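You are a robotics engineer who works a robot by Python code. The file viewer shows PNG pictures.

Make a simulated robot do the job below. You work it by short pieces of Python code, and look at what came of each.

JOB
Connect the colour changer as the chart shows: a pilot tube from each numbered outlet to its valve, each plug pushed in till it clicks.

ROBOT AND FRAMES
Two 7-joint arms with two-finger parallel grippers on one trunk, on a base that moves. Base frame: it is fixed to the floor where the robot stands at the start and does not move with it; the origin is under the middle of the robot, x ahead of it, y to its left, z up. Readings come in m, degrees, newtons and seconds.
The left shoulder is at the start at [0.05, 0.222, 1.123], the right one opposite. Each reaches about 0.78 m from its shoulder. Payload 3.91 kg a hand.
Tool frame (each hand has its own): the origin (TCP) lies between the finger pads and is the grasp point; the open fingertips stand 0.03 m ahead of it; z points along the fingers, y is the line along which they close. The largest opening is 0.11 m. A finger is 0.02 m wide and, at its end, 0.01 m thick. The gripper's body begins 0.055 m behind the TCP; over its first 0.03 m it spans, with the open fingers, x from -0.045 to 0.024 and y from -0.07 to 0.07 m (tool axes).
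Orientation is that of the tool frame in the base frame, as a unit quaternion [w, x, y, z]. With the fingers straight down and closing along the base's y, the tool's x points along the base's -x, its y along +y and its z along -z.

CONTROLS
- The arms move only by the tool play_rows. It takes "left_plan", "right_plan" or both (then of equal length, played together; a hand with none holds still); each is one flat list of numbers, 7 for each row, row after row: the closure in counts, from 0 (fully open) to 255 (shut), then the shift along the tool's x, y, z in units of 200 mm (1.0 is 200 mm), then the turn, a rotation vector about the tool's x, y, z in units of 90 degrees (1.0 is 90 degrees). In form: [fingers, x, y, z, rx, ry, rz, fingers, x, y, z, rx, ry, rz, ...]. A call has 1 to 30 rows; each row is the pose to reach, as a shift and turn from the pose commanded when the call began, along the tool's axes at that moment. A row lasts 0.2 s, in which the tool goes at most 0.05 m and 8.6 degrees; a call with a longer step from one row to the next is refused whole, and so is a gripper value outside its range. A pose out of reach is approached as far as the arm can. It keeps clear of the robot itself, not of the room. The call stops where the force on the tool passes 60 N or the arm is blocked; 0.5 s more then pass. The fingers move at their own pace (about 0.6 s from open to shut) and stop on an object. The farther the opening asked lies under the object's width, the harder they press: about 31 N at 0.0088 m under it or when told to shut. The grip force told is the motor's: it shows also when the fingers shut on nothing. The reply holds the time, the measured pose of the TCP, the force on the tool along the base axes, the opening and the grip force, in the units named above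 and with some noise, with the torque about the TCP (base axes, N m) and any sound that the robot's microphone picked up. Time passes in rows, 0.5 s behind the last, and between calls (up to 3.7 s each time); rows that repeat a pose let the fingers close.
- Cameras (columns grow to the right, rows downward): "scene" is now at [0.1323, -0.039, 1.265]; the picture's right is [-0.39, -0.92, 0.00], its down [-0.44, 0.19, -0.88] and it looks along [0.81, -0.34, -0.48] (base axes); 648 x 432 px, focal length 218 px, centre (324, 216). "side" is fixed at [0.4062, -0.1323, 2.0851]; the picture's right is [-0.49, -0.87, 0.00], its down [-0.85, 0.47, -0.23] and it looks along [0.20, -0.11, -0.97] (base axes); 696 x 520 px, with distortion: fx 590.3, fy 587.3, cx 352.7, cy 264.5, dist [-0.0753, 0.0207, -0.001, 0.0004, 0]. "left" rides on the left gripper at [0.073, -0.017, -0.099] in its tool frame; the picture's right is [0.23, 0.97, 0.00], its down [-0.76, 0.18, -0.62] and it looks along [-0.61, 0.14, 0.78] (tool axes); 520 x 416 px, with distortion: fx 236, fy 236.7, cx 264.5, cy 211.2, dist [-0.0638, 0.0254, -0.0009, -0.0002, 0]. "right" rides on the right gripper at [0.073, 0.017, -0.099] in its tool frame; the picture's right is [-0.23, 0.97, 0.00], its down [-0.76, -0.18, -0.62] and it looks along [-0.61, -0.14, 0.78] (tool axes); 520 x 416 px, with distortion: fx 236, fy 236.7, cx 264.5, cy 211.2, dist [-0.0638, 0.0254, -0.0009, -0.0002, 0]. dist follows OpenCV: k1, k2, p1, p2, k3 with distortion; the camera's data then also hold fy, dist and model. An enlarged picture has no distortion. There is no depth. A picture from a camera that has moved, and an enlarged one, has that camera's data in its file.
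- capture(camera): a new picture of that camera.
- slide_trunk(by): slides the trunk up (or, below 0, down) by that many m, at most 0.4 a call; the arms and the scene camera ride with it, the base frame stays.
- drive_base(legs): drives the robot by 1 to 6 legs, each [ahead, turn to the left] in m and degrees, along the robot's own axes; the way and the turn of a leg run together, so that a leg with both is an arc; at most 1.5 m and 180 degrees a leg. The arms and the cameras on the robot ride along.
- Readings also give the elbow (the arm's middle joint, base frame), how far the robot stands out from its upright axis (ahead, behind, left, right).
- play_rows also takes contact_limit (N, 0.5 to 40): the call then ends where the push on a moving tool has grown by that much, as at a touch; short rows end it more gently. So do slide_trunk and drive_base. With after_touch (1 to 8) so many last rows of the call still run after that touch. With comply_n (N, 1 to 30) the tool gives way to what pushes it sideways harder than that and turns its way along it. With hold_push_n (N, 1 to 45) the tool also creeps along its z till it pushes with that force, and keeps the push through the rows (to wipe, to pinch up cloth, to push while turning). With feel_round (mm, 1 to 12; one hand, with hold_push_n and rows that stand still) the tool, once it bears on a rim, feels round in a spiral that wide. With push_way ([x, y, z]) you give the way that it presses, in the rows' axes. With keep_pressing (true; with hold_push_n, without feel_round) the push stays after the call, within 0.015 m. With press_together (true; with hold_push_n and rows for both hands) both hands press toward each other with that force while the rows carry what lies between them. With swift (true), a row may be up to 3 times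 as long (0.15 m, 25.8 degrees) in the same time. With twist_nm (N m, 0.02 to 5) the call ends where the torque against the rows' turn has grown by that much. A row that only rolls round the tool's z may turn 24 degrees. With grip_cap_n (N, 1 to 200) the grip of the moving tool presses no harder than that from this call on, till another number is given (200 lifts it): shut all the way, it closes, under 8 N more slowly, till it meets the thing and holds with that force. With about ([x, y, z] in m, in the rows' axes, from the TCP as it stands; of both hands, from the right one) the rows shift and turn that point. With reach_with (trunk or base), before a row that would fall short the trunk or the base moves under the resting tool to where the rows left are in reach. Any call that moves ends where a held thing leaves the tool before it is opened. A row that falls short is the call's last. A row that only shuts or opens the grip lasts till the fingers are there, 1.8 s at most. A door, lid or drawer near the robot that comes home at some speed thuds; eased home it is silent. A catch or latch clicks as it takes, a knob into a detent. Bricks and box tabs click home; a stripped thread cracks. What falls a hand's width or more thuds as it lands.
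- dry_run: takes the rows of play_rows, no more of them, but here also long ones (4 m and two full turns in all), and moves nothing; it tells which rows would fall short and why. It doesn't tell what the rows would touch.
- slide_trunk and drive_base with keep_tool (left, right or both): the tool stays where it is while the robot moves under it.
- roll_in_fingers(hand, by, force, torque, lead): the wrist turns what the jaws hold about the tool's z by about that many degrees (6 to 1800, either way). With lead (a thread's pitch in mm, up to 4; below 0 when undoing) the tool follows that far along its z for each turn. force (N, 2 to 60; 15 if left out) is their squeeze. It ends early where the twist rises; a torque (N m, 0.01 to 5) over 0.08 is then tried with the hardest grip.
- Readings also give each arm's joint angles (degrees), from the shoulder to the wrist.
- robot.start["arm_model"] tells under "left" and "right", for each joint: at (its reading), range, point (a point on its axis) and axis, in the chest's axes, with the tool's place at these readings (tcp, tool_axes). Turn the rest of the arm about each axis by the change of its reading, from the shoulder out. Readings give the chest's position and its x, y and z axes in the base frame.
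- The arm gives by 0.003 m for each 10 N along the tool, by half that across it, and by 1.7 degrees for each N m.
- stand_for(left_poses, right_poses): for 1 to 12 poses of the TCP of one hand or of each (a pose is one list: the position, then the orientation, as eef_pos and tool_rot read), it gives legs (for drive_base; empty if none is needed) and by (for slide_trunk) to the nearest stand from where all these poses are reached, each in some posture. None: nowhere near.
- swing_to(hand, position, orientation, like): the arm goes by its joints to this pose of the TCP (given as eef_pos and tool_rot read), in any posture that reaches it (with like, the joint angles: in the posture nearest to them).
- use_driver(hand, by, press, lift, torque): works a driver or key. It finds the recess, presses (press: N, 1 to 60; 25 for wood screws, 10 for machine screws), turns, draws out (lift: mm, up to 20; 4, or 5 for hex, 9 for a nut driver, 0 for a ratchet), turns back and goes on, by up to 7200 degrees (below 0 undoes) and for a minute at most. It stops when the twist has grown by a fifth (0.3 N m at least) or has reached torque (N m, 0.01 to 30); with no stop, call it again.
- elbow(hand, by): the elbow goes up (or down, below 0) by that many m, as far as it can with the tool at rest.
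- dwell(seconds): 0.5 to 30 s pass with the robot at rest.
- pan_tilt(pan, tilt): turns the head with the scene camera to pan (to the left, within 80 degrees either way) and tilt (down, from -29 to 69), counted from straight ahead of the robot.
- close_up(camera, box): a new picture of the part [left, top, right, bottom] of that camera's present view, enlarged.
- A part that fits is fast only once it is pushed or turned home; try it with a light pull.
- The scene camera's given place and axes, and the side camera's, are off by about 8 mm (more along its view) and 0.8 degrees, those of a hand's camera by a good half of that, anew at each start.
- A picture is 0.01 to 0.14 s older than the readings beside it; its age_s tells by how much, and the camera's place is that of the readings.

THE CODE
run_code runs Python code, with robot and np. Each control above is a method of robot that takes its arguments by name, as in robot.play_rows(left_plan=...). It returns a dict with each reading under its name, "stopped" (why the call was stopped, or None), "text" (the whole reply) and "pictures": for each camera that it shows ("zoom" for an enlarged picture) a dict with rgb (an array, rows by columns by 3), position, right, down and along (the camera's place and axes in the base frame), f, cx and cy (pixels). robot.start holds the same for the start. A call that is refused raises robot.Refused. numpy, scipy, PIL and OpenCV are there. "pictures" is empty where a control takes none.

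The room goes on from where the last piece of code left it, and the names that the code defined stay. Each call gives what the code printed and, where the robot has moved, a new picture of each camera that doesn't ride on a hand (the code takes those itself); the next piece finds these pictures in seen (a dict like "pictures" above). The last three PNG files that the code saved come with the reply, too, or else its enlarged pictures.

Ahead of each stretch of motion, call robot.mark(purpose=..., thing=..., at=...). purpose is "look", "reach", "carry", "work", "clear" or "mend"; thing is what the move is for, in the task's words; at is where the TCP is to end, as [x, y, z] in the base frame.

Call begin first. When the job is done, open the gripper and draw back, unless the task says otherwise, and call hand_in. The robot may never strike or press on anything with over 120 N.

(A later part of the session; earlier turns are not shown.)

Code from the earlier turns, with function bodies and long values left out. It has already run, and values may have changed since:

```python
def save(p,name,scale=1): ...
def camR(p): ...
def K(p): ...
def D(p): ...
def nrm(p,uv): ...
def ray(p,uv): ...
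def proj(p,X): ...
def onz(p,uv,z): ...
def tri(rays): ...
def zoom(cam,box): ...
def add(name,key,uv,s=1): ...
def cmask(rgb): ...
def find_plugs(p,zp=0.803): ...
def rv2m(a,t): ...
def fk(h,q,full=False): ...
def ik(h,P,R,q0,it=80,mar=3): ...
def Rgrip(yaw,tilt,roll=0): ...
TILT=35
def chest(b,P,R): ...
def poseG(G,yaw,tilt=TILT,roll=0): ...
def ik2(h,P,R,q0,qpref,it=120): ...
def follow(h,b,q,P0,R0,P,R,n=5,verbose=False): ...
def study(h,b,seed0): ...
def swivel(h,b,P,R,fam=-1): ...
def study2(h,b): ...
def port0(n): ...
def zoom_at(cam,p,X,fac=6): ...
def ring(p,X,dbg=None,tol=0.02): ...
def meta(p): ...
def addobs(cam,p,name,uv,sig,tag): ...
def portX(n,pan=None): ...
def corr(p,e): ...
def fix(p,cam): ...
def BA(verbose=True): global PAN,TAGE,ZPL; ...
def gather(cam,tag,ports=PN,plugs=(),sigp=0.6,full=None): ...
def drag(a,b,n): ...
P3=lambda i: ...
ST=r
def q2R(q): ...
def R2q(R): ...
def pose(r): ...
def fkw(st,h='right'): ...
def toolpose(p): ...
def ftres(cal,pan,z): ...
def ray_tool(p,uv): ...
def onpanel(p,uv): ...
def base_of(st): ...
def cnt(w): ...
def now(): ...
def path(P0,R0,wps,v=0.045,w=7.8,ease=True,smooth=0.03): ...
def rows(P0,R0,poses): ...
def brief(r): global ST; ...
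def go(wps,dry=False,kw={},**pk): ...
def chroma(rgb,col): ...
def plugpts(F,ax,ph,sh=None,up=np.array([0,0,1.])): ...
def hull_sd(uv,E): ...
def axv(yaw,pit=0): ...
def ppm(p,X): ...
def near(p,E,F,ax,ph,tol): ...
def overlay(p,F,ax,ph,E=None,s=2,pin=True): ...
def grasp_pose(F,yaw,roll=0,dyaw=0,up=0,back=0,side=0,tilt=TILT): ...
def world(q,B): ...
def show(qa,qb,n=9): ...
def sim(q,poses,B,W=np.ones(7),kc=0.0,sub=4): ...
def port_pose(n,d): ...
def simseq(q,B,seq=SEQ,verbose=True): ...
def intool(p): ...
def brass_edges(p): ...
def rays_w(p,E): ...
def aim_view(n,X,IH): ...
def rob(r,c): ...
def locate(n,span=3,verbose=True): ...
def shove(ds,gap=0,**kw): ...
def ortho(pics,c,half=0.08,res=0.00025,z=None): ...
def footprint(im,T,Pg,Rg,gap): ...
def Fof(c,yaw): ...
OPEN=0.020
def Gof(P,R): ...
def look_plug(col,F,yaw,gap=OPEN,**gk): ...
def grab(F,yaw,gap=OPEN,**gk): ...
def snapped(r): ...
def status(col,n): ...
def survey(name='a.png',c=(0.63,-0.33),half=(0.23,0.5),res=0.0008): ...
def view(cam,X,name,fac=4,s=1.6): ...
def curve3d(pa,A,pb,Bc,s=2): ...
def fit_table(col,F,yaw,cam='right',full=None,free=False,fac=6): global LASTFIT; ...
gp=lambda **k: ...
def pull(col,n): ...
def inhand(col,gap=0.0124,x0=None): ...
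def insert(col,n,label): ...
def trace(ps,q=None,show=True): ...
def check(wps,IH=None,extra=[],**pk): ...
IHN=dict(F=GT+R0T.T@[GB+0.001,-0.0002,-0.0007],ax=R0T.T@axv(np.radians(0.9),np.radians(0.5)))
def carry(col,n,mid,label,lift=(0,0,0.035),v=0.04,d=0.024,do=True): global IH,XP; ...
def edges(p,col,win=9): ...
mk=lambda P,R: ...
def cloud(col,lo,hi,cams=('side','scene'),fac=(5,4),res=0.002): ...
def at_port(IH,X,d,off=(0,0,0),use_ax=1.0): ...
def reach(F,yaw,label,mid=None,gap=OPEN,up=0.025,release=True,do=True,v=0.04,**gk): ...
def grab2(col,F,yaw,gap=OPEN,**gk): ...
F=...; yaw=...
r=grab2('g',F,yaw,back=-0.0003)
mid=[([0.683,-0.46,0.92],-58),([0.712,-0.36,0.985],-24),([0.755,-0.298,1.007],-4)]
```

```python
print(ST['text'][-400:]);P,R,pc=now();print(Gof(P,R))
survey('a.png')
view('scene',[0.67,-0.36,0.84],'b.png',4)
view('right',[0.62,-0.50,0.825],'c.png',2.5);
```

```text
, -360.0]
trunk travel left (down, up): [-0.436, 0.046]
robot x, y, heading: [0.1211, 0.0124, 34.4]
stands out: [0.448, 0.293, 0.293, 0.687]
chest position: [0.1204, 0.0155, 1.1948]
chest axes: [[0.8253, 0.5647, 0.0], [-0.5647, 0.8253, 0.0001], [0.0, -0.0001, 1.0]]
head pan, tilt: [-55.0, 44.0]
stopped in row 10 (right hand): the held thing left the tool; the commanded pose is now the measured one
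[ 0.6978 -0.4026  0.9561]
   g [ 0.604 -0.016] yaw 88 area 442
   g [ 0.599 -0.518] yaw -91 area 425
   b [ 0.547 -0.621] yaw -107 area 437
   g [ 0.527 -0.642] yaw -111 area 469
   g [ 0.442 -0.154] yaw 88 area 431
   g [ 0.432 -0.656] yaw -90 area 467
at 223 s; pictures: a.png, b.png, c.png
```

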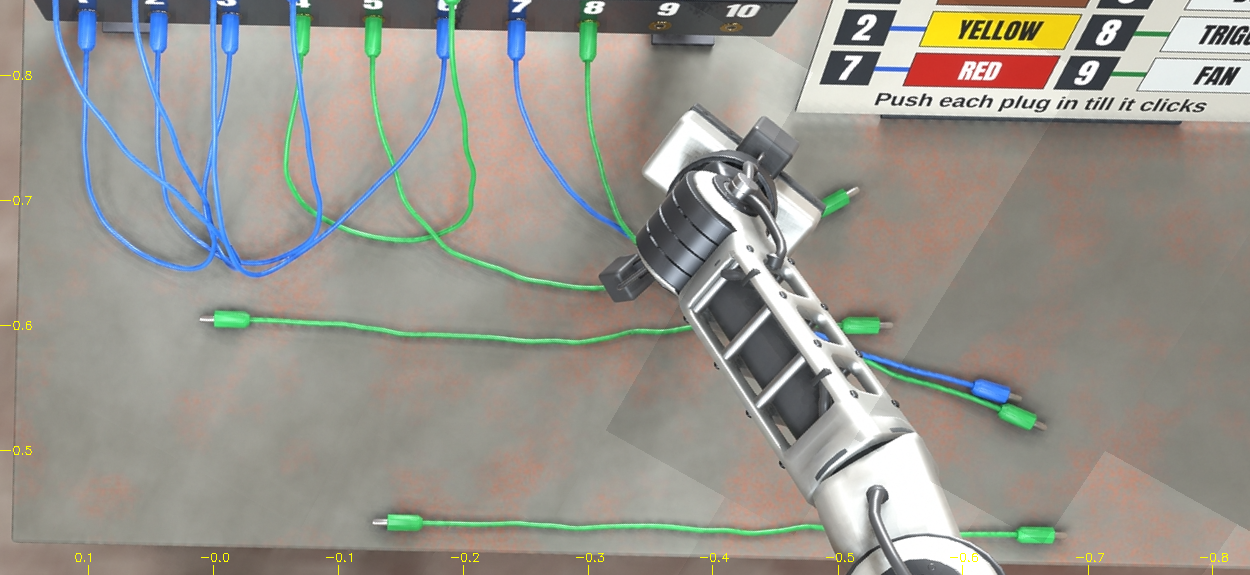

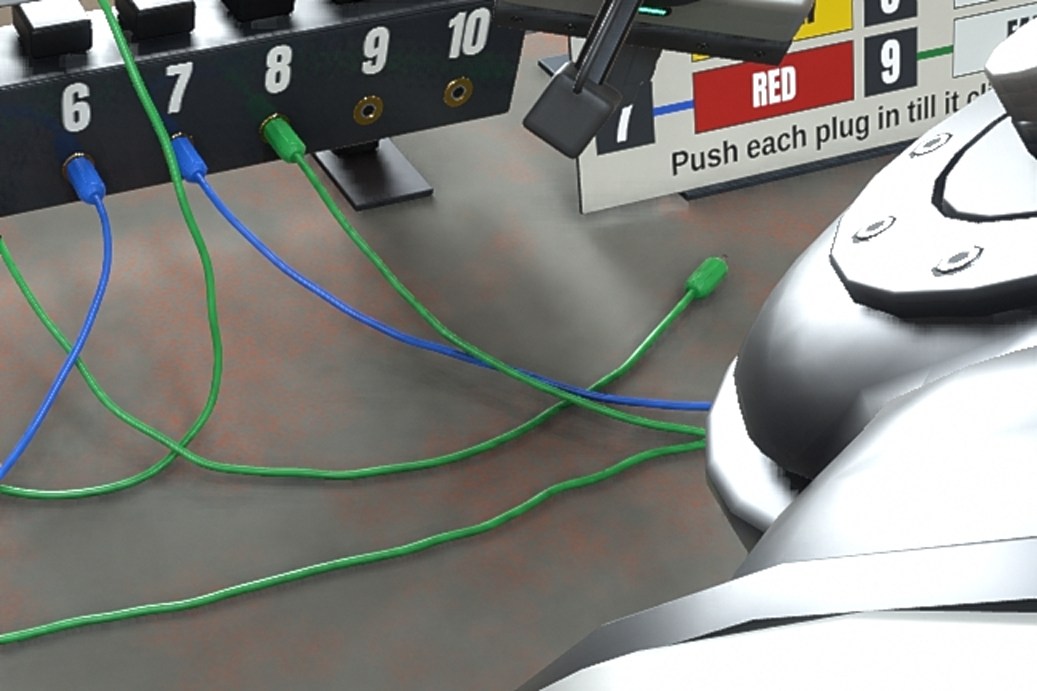

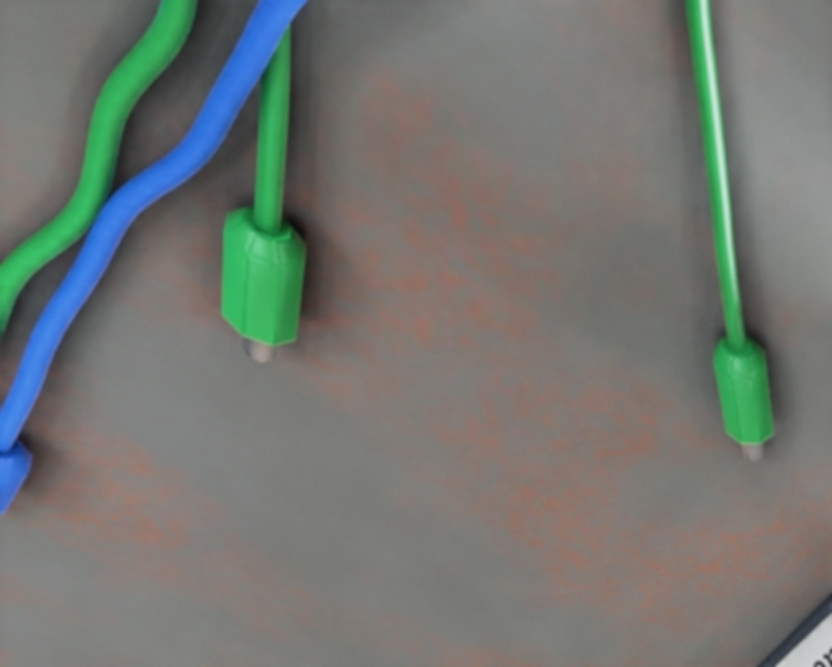

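```python
P,R,pc=now()
F,yaw,im=fit_table('g',Fof((0.699,-0.497),-58),-58,full=pc);save(im,'c.png')
F,yaw,im=fit_table('g',F,yaw,full=pc)
Pg,Rg=grasp_pose(F,yaw);Pp,Rp=grasp_pose(F,yaw,up=0.022)
wps=[(Pp+[-0.004,0.02,0.035],Rp,OPEN),(Pp,Rp,OPEN)]
if LASTFIT['rms']<1 and check(wps,extra=[(Pg,Rg,OPEN)],v=0.03,w=7):
    robot.mark(purpose='mend',thing='fallen green plug of the tube from outlet 5',at=[float(x) for x in Pg])
    r=go(wps,v=0.03,w=7)
    F,yaw=look_plug('g',F,yaw)
```

```text
fit right F [ 0.7018 -0.507   0.8249] yaw -61.1 pitch 0.0 roll 0.0 n 362 rms 0.27
  fit right F [ 0.7018 -0.5071  0.8249] yaw -61.1 pitch 0.0 roll 0.0 n 360 rms 0.26
  check rows 7 clear [89 90 87 83 80 78 77] zmin 0.842 elbow zmin 1.22 q end [ 40 100 -92  82  56 -41 111] max step 5 | every row is in reach
t 224.6 stop None F [0.2, 0.3, 0.1] gap 0.0197 grip 0.1 q [ 42 103 -90  85  58 -44 108] chest z 1.1948 ["right joints allow a turn about the tool's z of: [70.0, -290.0]"]
   rows 7 err mm [-0.1 -0.6 -0.5] deg [ 0.05 -0.05 -0.01]
  fit right F [ 0.7013 -0.5069  0.8248] yaw -61.0 pitch -0.1 roll -0.3 n 505 rms 0.44
at 225 s; pictures: scene, side, c.png, a.png, b.png
```

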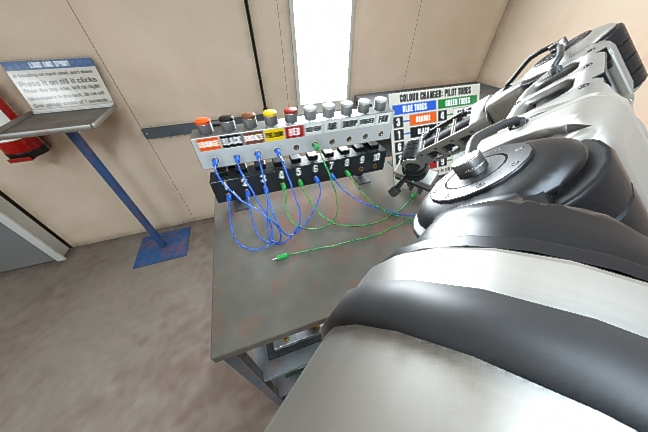

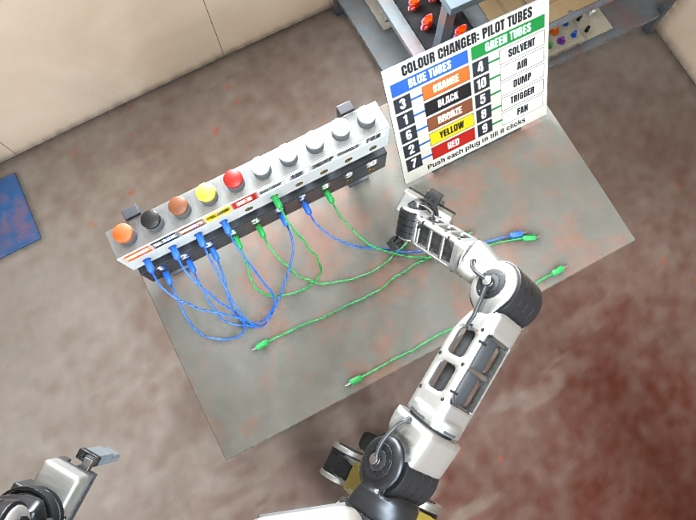

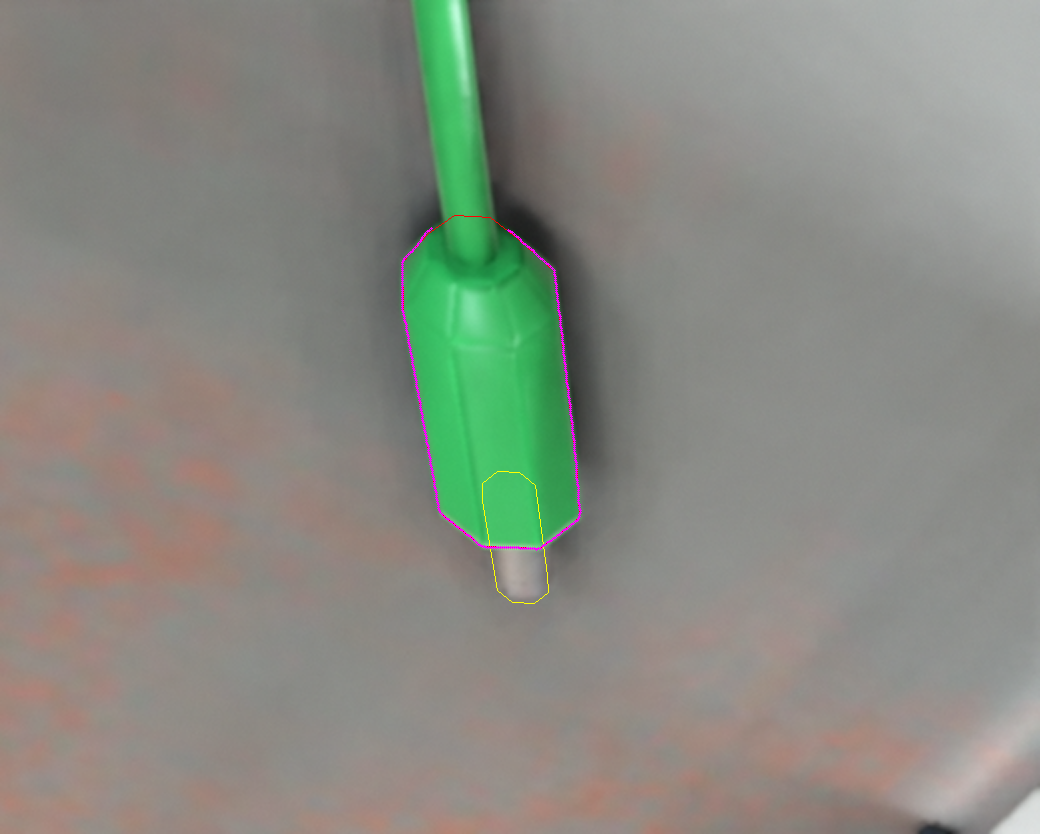

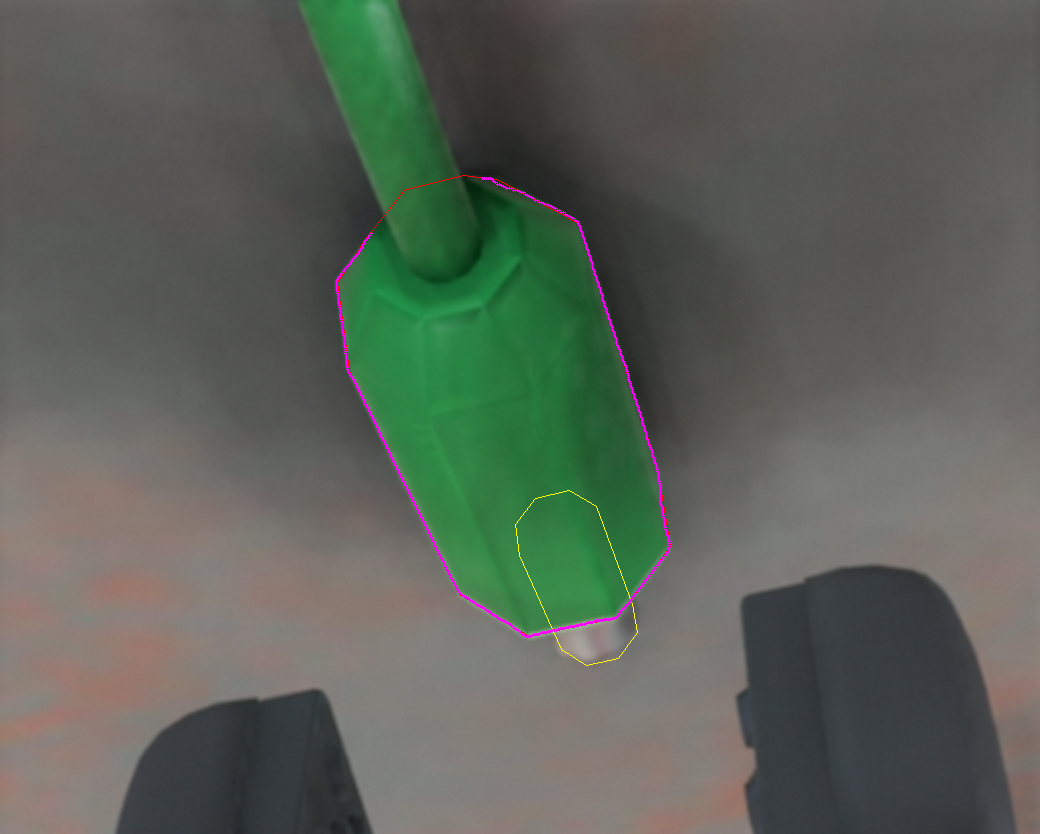

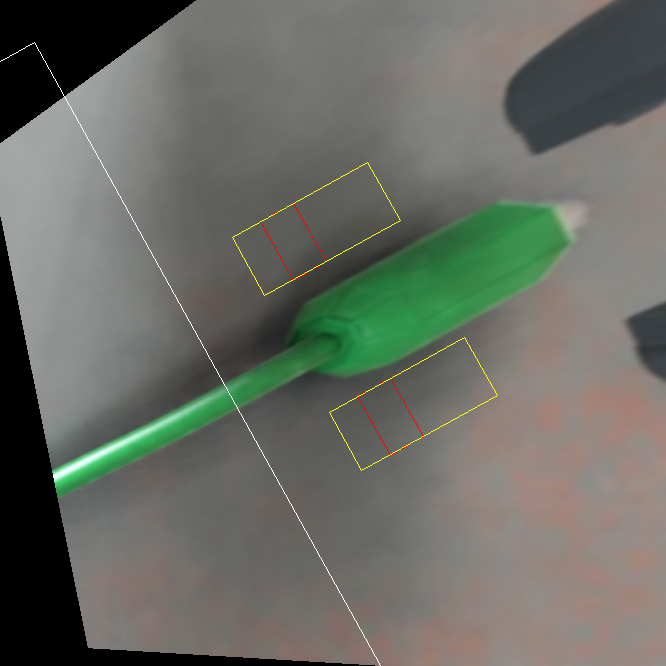

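```python
r=grab2('g',F,yaw,back=-0.0013)
if r:
    I0=inhand('g');save(I0['im'],'a.png')
    P,R,_=now();wps=[(P+[0,0.006,0.025],R,0),(*poseG([0.695,-0.45,0.885],-50),0)]
    if I0['score']>100 and check(wps,IHN,v=0.02,w=5):
        robot.mark(purpose='carry',thing='green tube from outlet 5 to the DUMP valve',at=[float(x) for x in at_port(IHN,portX('V8'),0.024)[0]])
        r=go(wps,v=0.02,w=5)
        I1=inhand('g');save(I1['im'],'b.png');view('scene',[0.67,-0.36,0.86],'c.png',4)
```

```text
t 225.8 stop None F [-0.1, 0.1, 0.4] gap 0.0197 grip 0.1 q [ 40 100 -92  82  56 -42 111] chest z 1.1948 ["right joints allow a turn about the tool's z of: [60.0, -290.0]"]
  fit right F [ 0.7015 -0.5082  0.8241] yaw -60.9 pitch 0.3 roll 0.5 n 499 rms 0.94
  left to go: along 0.9 side -0.4 up -0.8 mm, yaw 0.1
t 226.5 stop None F [0.7, 0.9, 1.8] gap 0.0115 grip 31.1 q [ 40 100 -92  82  56 -42 111] chest z 1.1948 ["right joints allow a turn about the tool's z of: [60.0, -290.0]"]
  in hand: fwd/side/up mm [ 0.31 -0.31 -0.98] yaw/pitch/roll [0.7 1.1 0.8] score 234 rms 1.30
  check rows 6 clear [76 77 79 82 85 86] zmin 0.838 elbow zmin 1.22 q end [ 41 110 -85  97  54 -45 103] max step 4 | every row is in reach
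t 228.1 stop None F [-0.9, -0.8, -0.7] gap 0.0115 grip 30.9 q [ 42 110 -85  97  54 -45 103] chest z 1.1948 ["right joints allow a turn about the tool's z of: [80.0, -360.0]"]
   rows 6 err mm [ 0.8 -0.3  0.9] deg [-0.11 -0.08  0.11]
  in hand: fwd/side/up mm [ 0.95 -0.4  -1.24] yaw/pitch/roll [0.7 1.2 0.5] score 258 rms 0.93
at 228 s; pictures: scene, side, a.png, b.png, c.png
```

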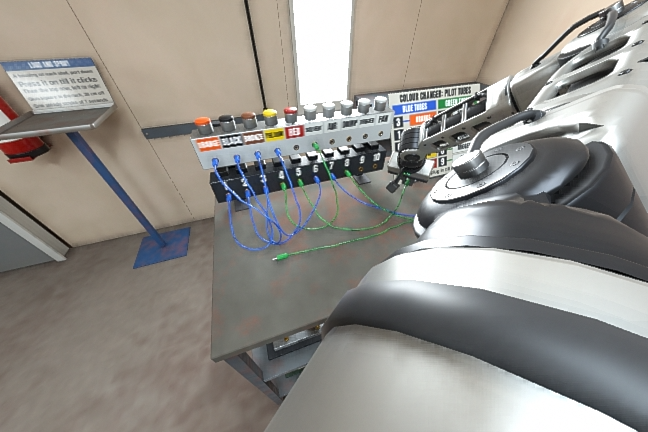

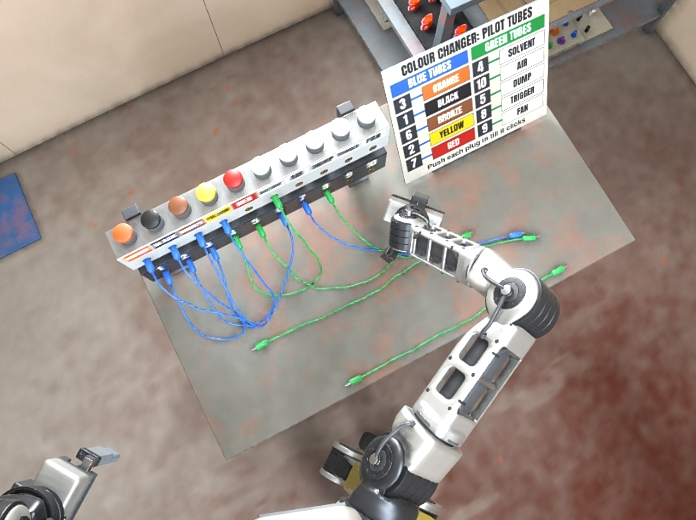

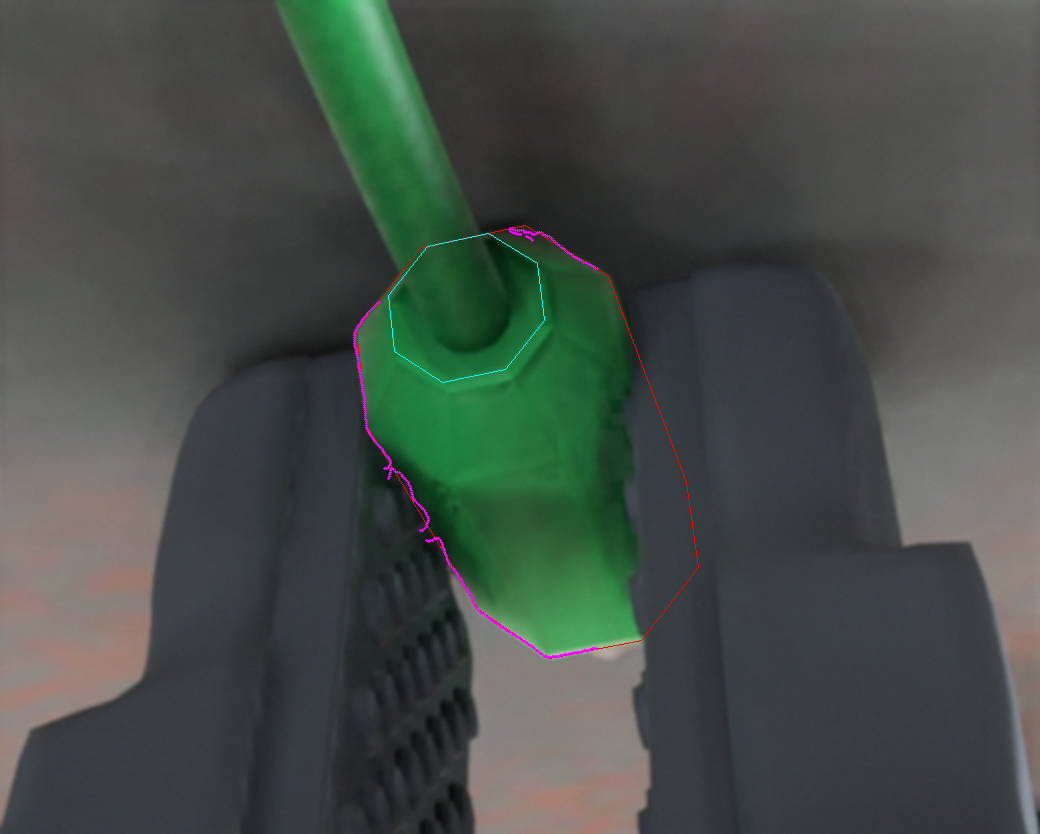

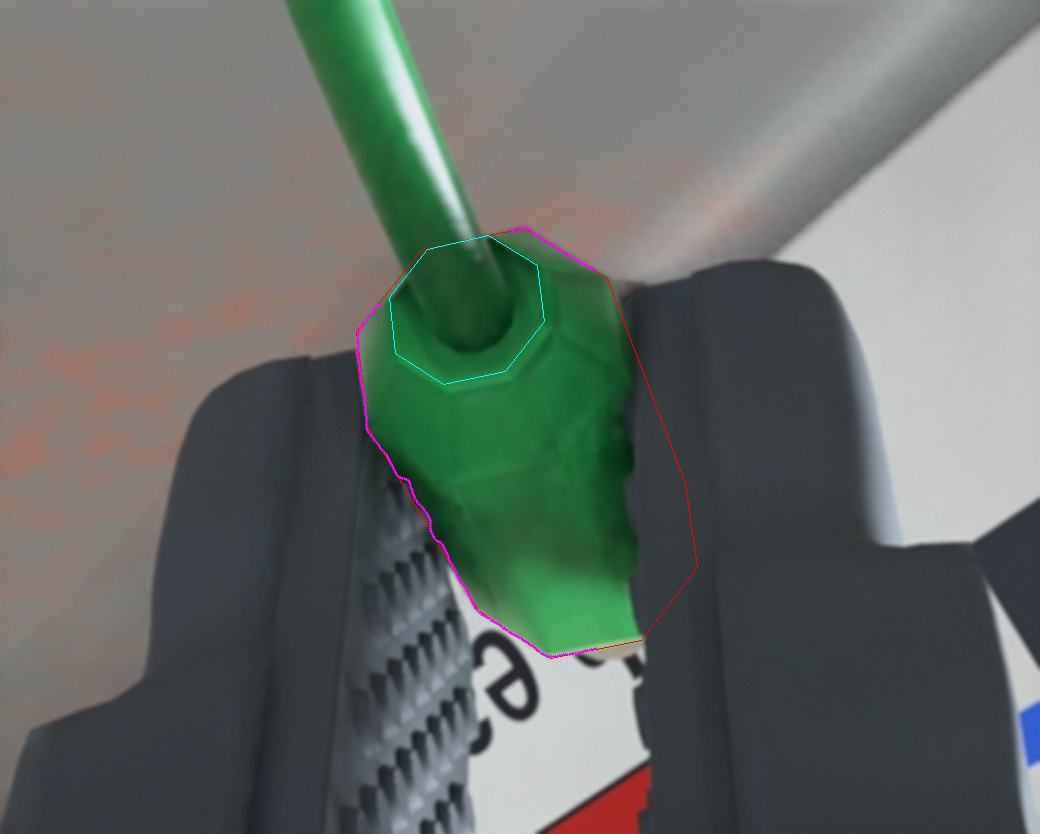

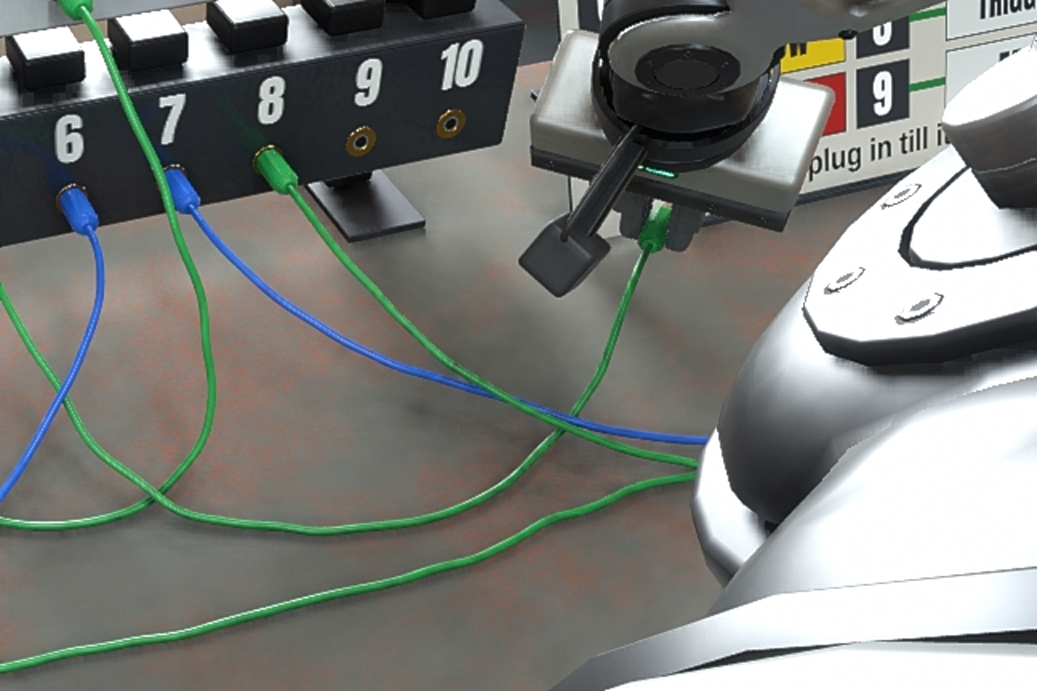

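```python
mid=[([0.715,-0.365,0.98],-22),([0.755,-0.298,1.007],-4)]
ok=carry('g','V8',mid,'green tube from outlet 5 to the DUMP valve',lift=(0.003,0.018,0.02),v=0.018)
```

```text
in hand: fwd/side/up mm [ 0.93 -0.4  -1.23] yaw/pitch/roll [0.7 1.2 0.4] score 256 rms 0.93
  check rows 15 clear [85 84 84 83 81 79 75 71 64 55 46 37 27 16 11] zmin 0.893 elbow zmin 1.25 q end [ 40 105 -53  95  79 -49  40] max step 8 | every row is in reach
t 231.6 stop None F [0.5, 0.2, 0.1] gap 0.0115 grip 30.9 q [ 43 110 -58 102  78 -46  44] chest z 1.1946 ["right joints allow a turn about the tool's z of: [130.0, -210.0]"]
   rows 15 err mm [1.2 0.5 1.2] deg [0.12 0.08 0.12]
  in hand: fwd/side/up mm [ 0.02 -0.24 -0.78] yaw/pitch/roll [0.4 0.9 1.3] score 233 rms 1.07
  port V8 offset mm [ 1.65 -1.61  1.36] pts [('V5', 439, 0.07), ('V6', 274, 0.07), ('V7', 380, 0.04), ('V8', 125, 0.05), ('V9', 336, 0.04), ('V10', 308, 0.07)]
  tip to port: along -12.47 lat 1.25 up 0.09 mm; axis yaw -0.4 pitch 0.3
at 232 s; pictures: scene, side, c.png, a.png, b.png
```

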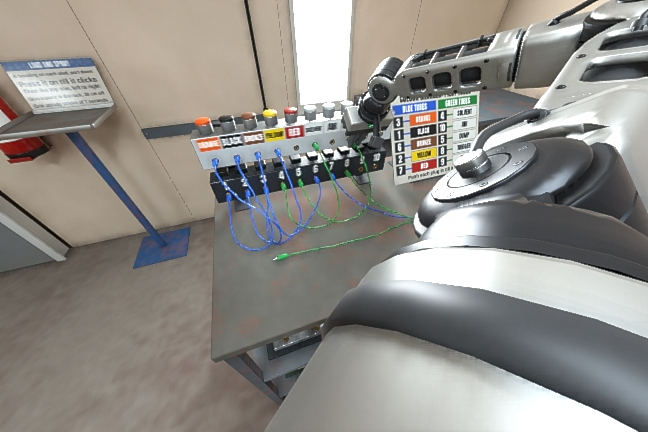

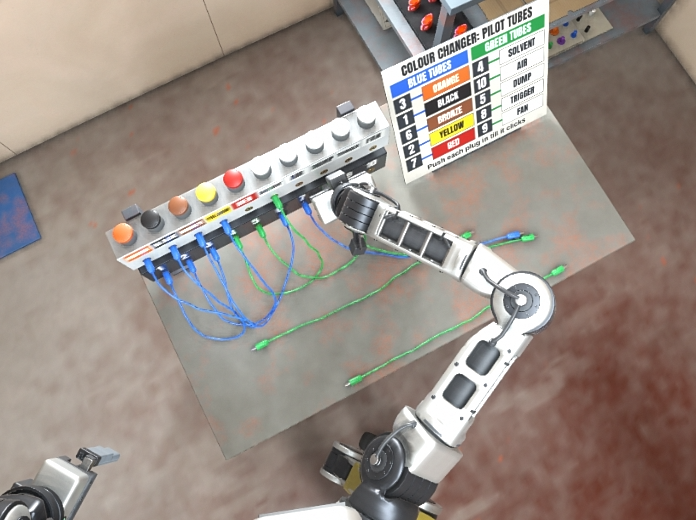

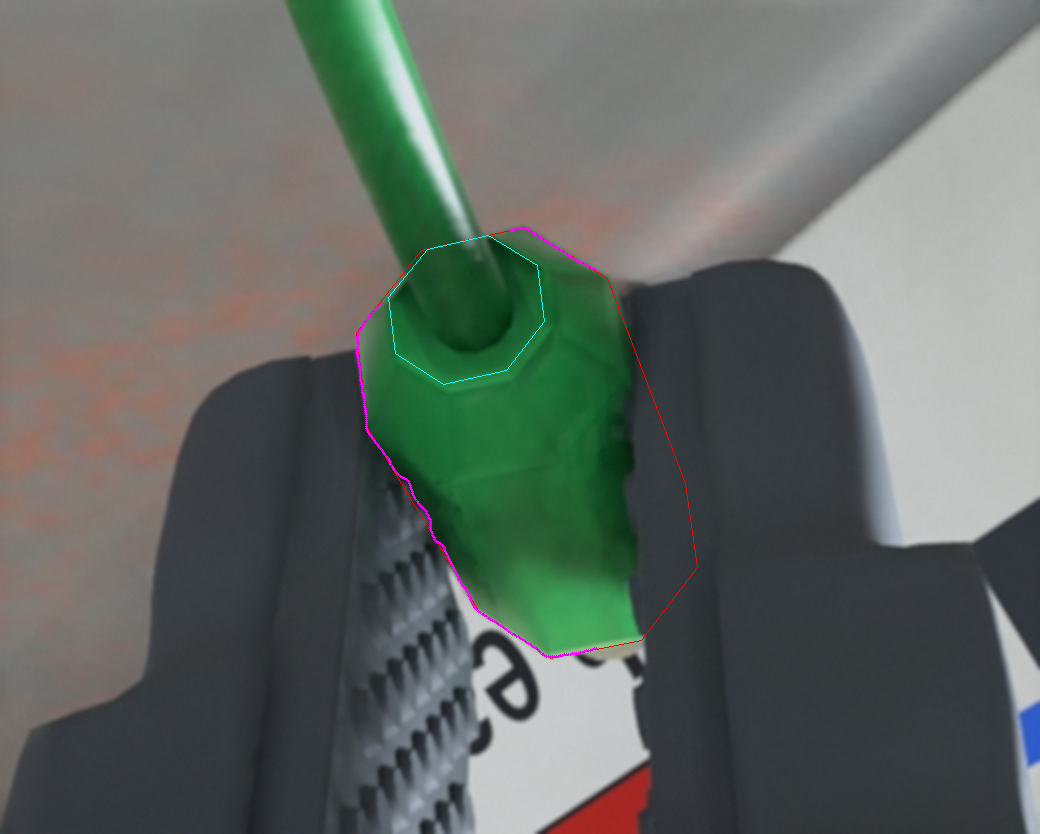

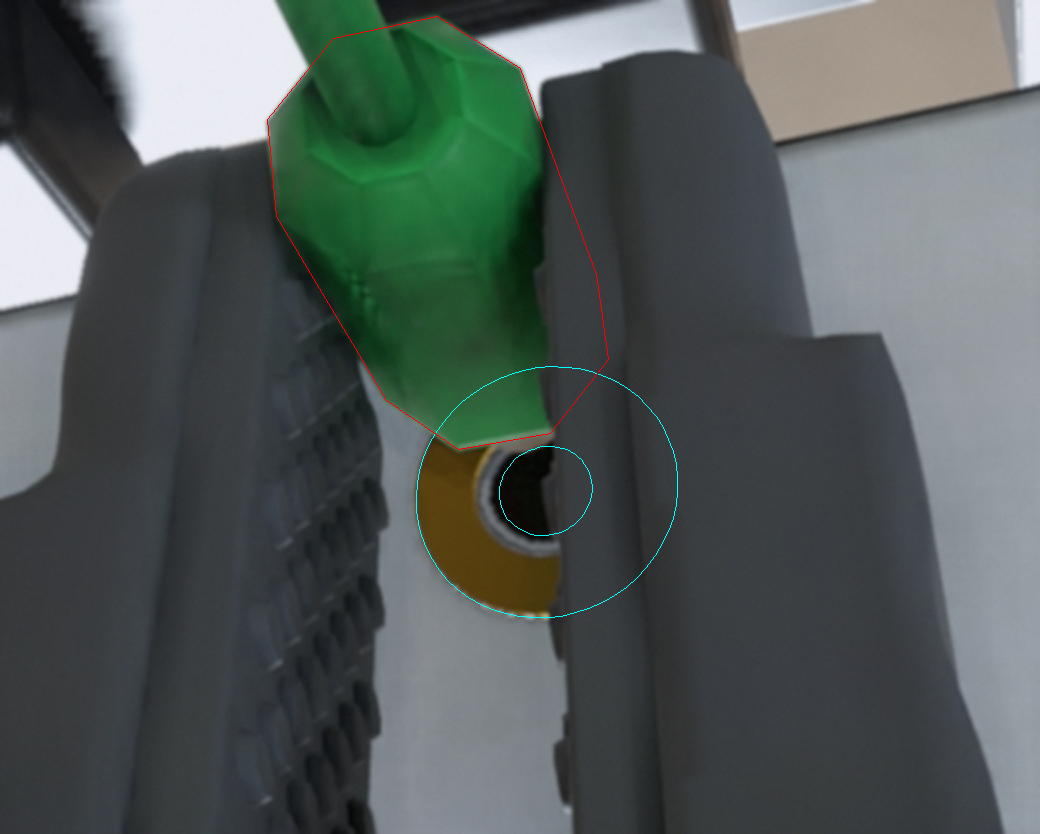

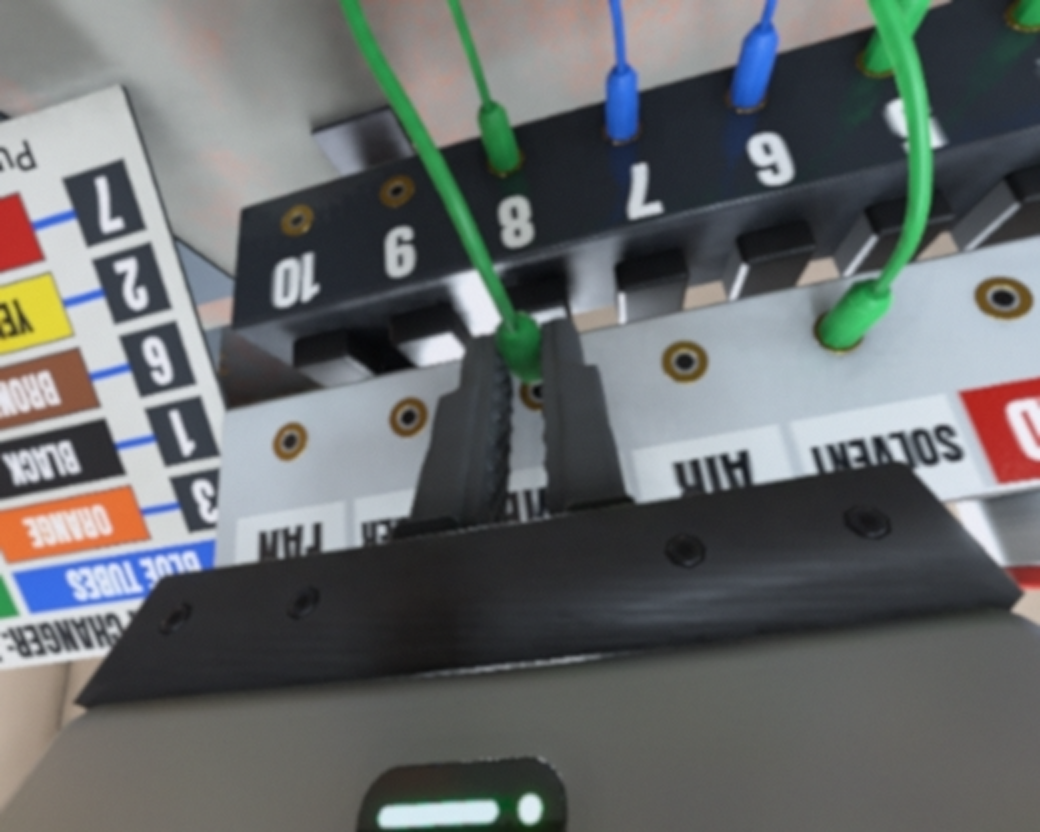

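```python
r=insert('g','V8','green plug into the DUMP valve')
if snapped(r): r=pull('g','V8')
survey('b.png');view('scene',[0.68,-0.33,0.88],'c.png',3.5);
```

```text
t 233.8 stop None F [-13.9, 1.9, 0.7] gap 0.0115 grip 30.4 q [ 43 105 -54  95  80 -51  38] chest z 1.1959 ["right joints allow a turn about the tool's z of: [130.0, -210.0]", 'heard: snap']
  in hand: fwd/side/up mm [-0.16 -0.24 -0.67] yaw/pitch/roll [0.7 1.  0.6] score 242 rms 1.44
  tip to port: along 11.83 lat 0.29 up 0.30 mm; axis yaw 0.2 pitch -0.8
t 234.7 stop None F [5.2, 0.1, -0.7] gap 0.0115 grip 31.2 q [ 43 106 -55  96  79 -49  39] chest z 1.1946 ['right_mean force: [4.78, 0.79, -0.94]', "right joints allow a turn about the tool's z of: [130.0, -210.0]"]
  in hand: fwd/side/up mm [-0.35 -0.21 -0.57] yaw/pitch/roll [0.7 0.9 0.4] score 262 rms 1.37
  tip to port: along 11.67 lat 0.37 up 0.48 mm; axis yaw 0.2 pitch 0.3
   g [ 0.604 -0.016] yaw 88 area 444
   b [ 0.549 -0.614] yaw -105 area 443
   g [ 0.528 -0.639] yaw -107 area 456
   g [ 0.442 -0.154] yaw 89 area 434
   g [ 0.432 -0.657] yaw -91 area 470
at 235 s; pictures: scene, side, a.png, b.png, c.png
```

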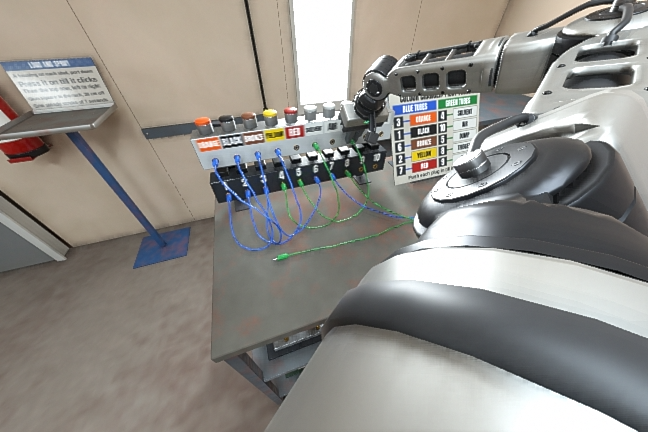

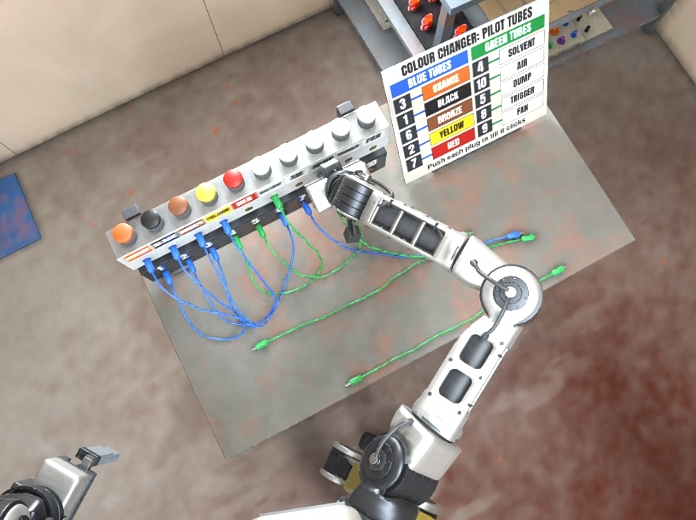

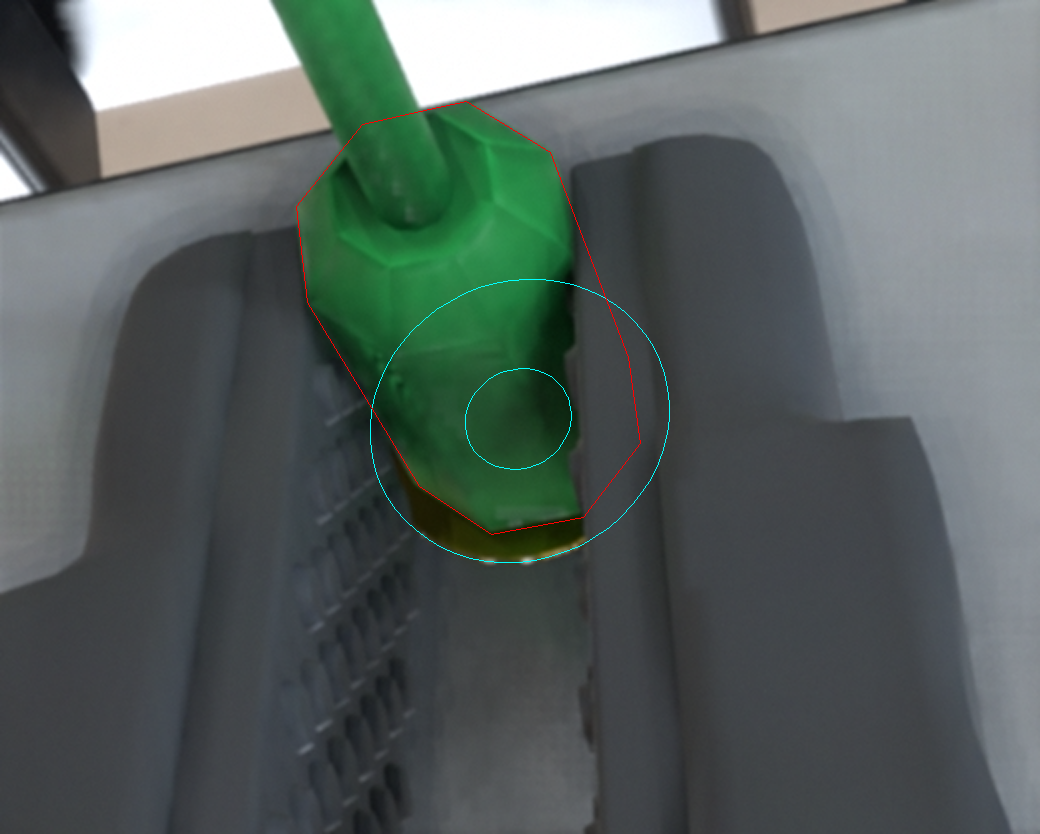

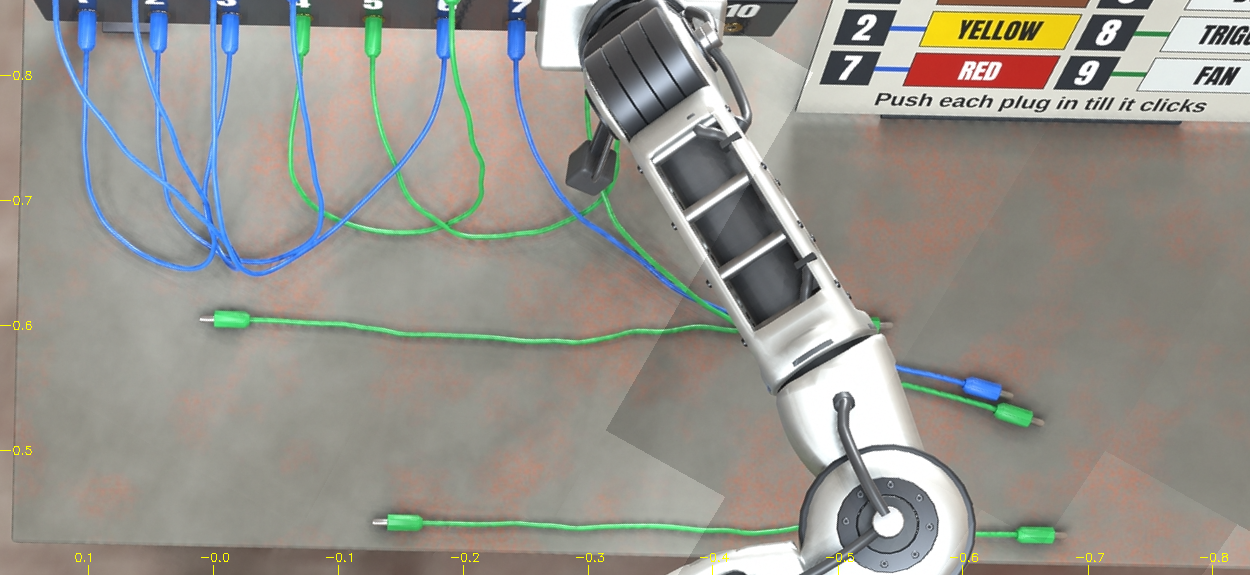

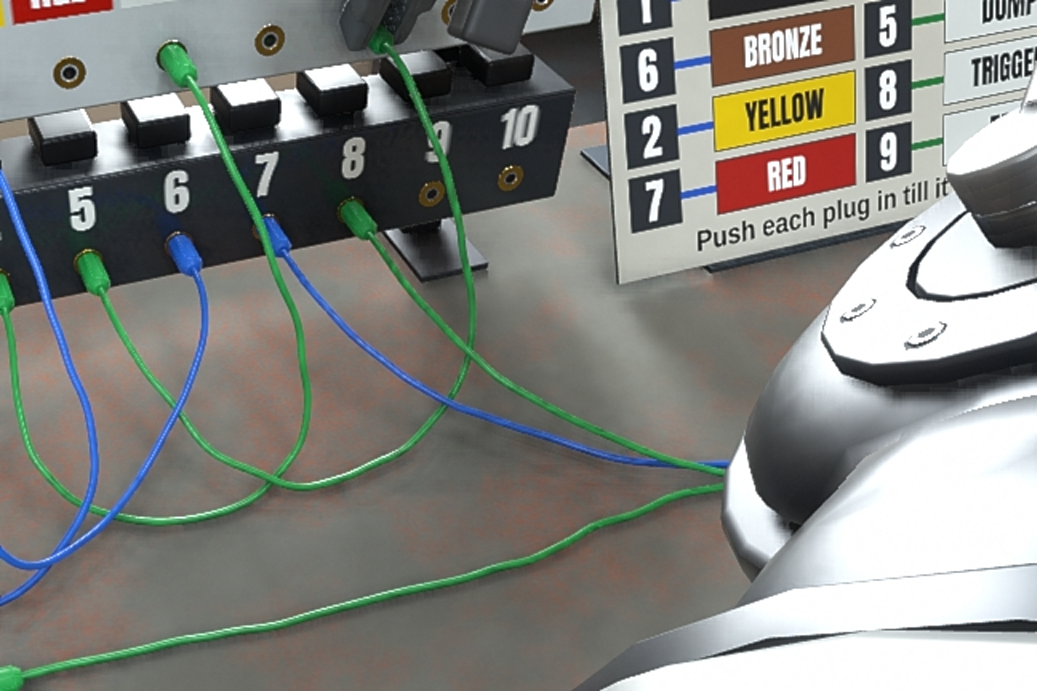

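```python
F,yaw=Fof((0.599,-0.5178),-90.5),-90.5
mid=[([0.72,-0.34,1.03],-15),([0.63,-0.47,0.93],-65)]
r=reach(F,yaw,'green tube for outlet 10',mid=mid)
if r:
    F,yaw=look_plug('g',F,yaw);view('side',[0.58,-0.52,0.83],'c.png',4)
```

```text
check rows 15 clear [  9  26  50  73  85  96 107 119 126 133 138 142 147 150 152] zmin 0.845 elbow zmin 1.23 q end [ 43 104 -98  89  64 -53 132] max step 10 | every row is in reach
t 235.7 stop None F [0.3, -0.2, -0.8] gap 0.0203 grip 0.2 q [ 43 106 -56  96  79 -48  39] chest z 1.1952 ['right_mean force: [0.61, 0.61, 0.43]', "right joints allow a turn about the tool's z of: [130.0, -210.0]"]
t 239.1 stop None F [-0.7, -0.1, 0.0] gap 0.0203 grip 0.1 q [ 43 108 -96  92  65 -56 130] chest z 1.1952 ["right joints allow a turn about the tool's z of: [40.0, -300.0]"]
   err mm [-1.3  1.   0. ] [ 0.01  0.15 -0.13] elbow [0.4072, -0.4059, 1.2486]
  fit right F [ 0.5984 -0.5321  0.8253] yaw -90.7 pitch 0.2 roll -0.4 n 496 rms 0.58
at 239 s; pictures: scene, side, a.png, b.png, c.png
```

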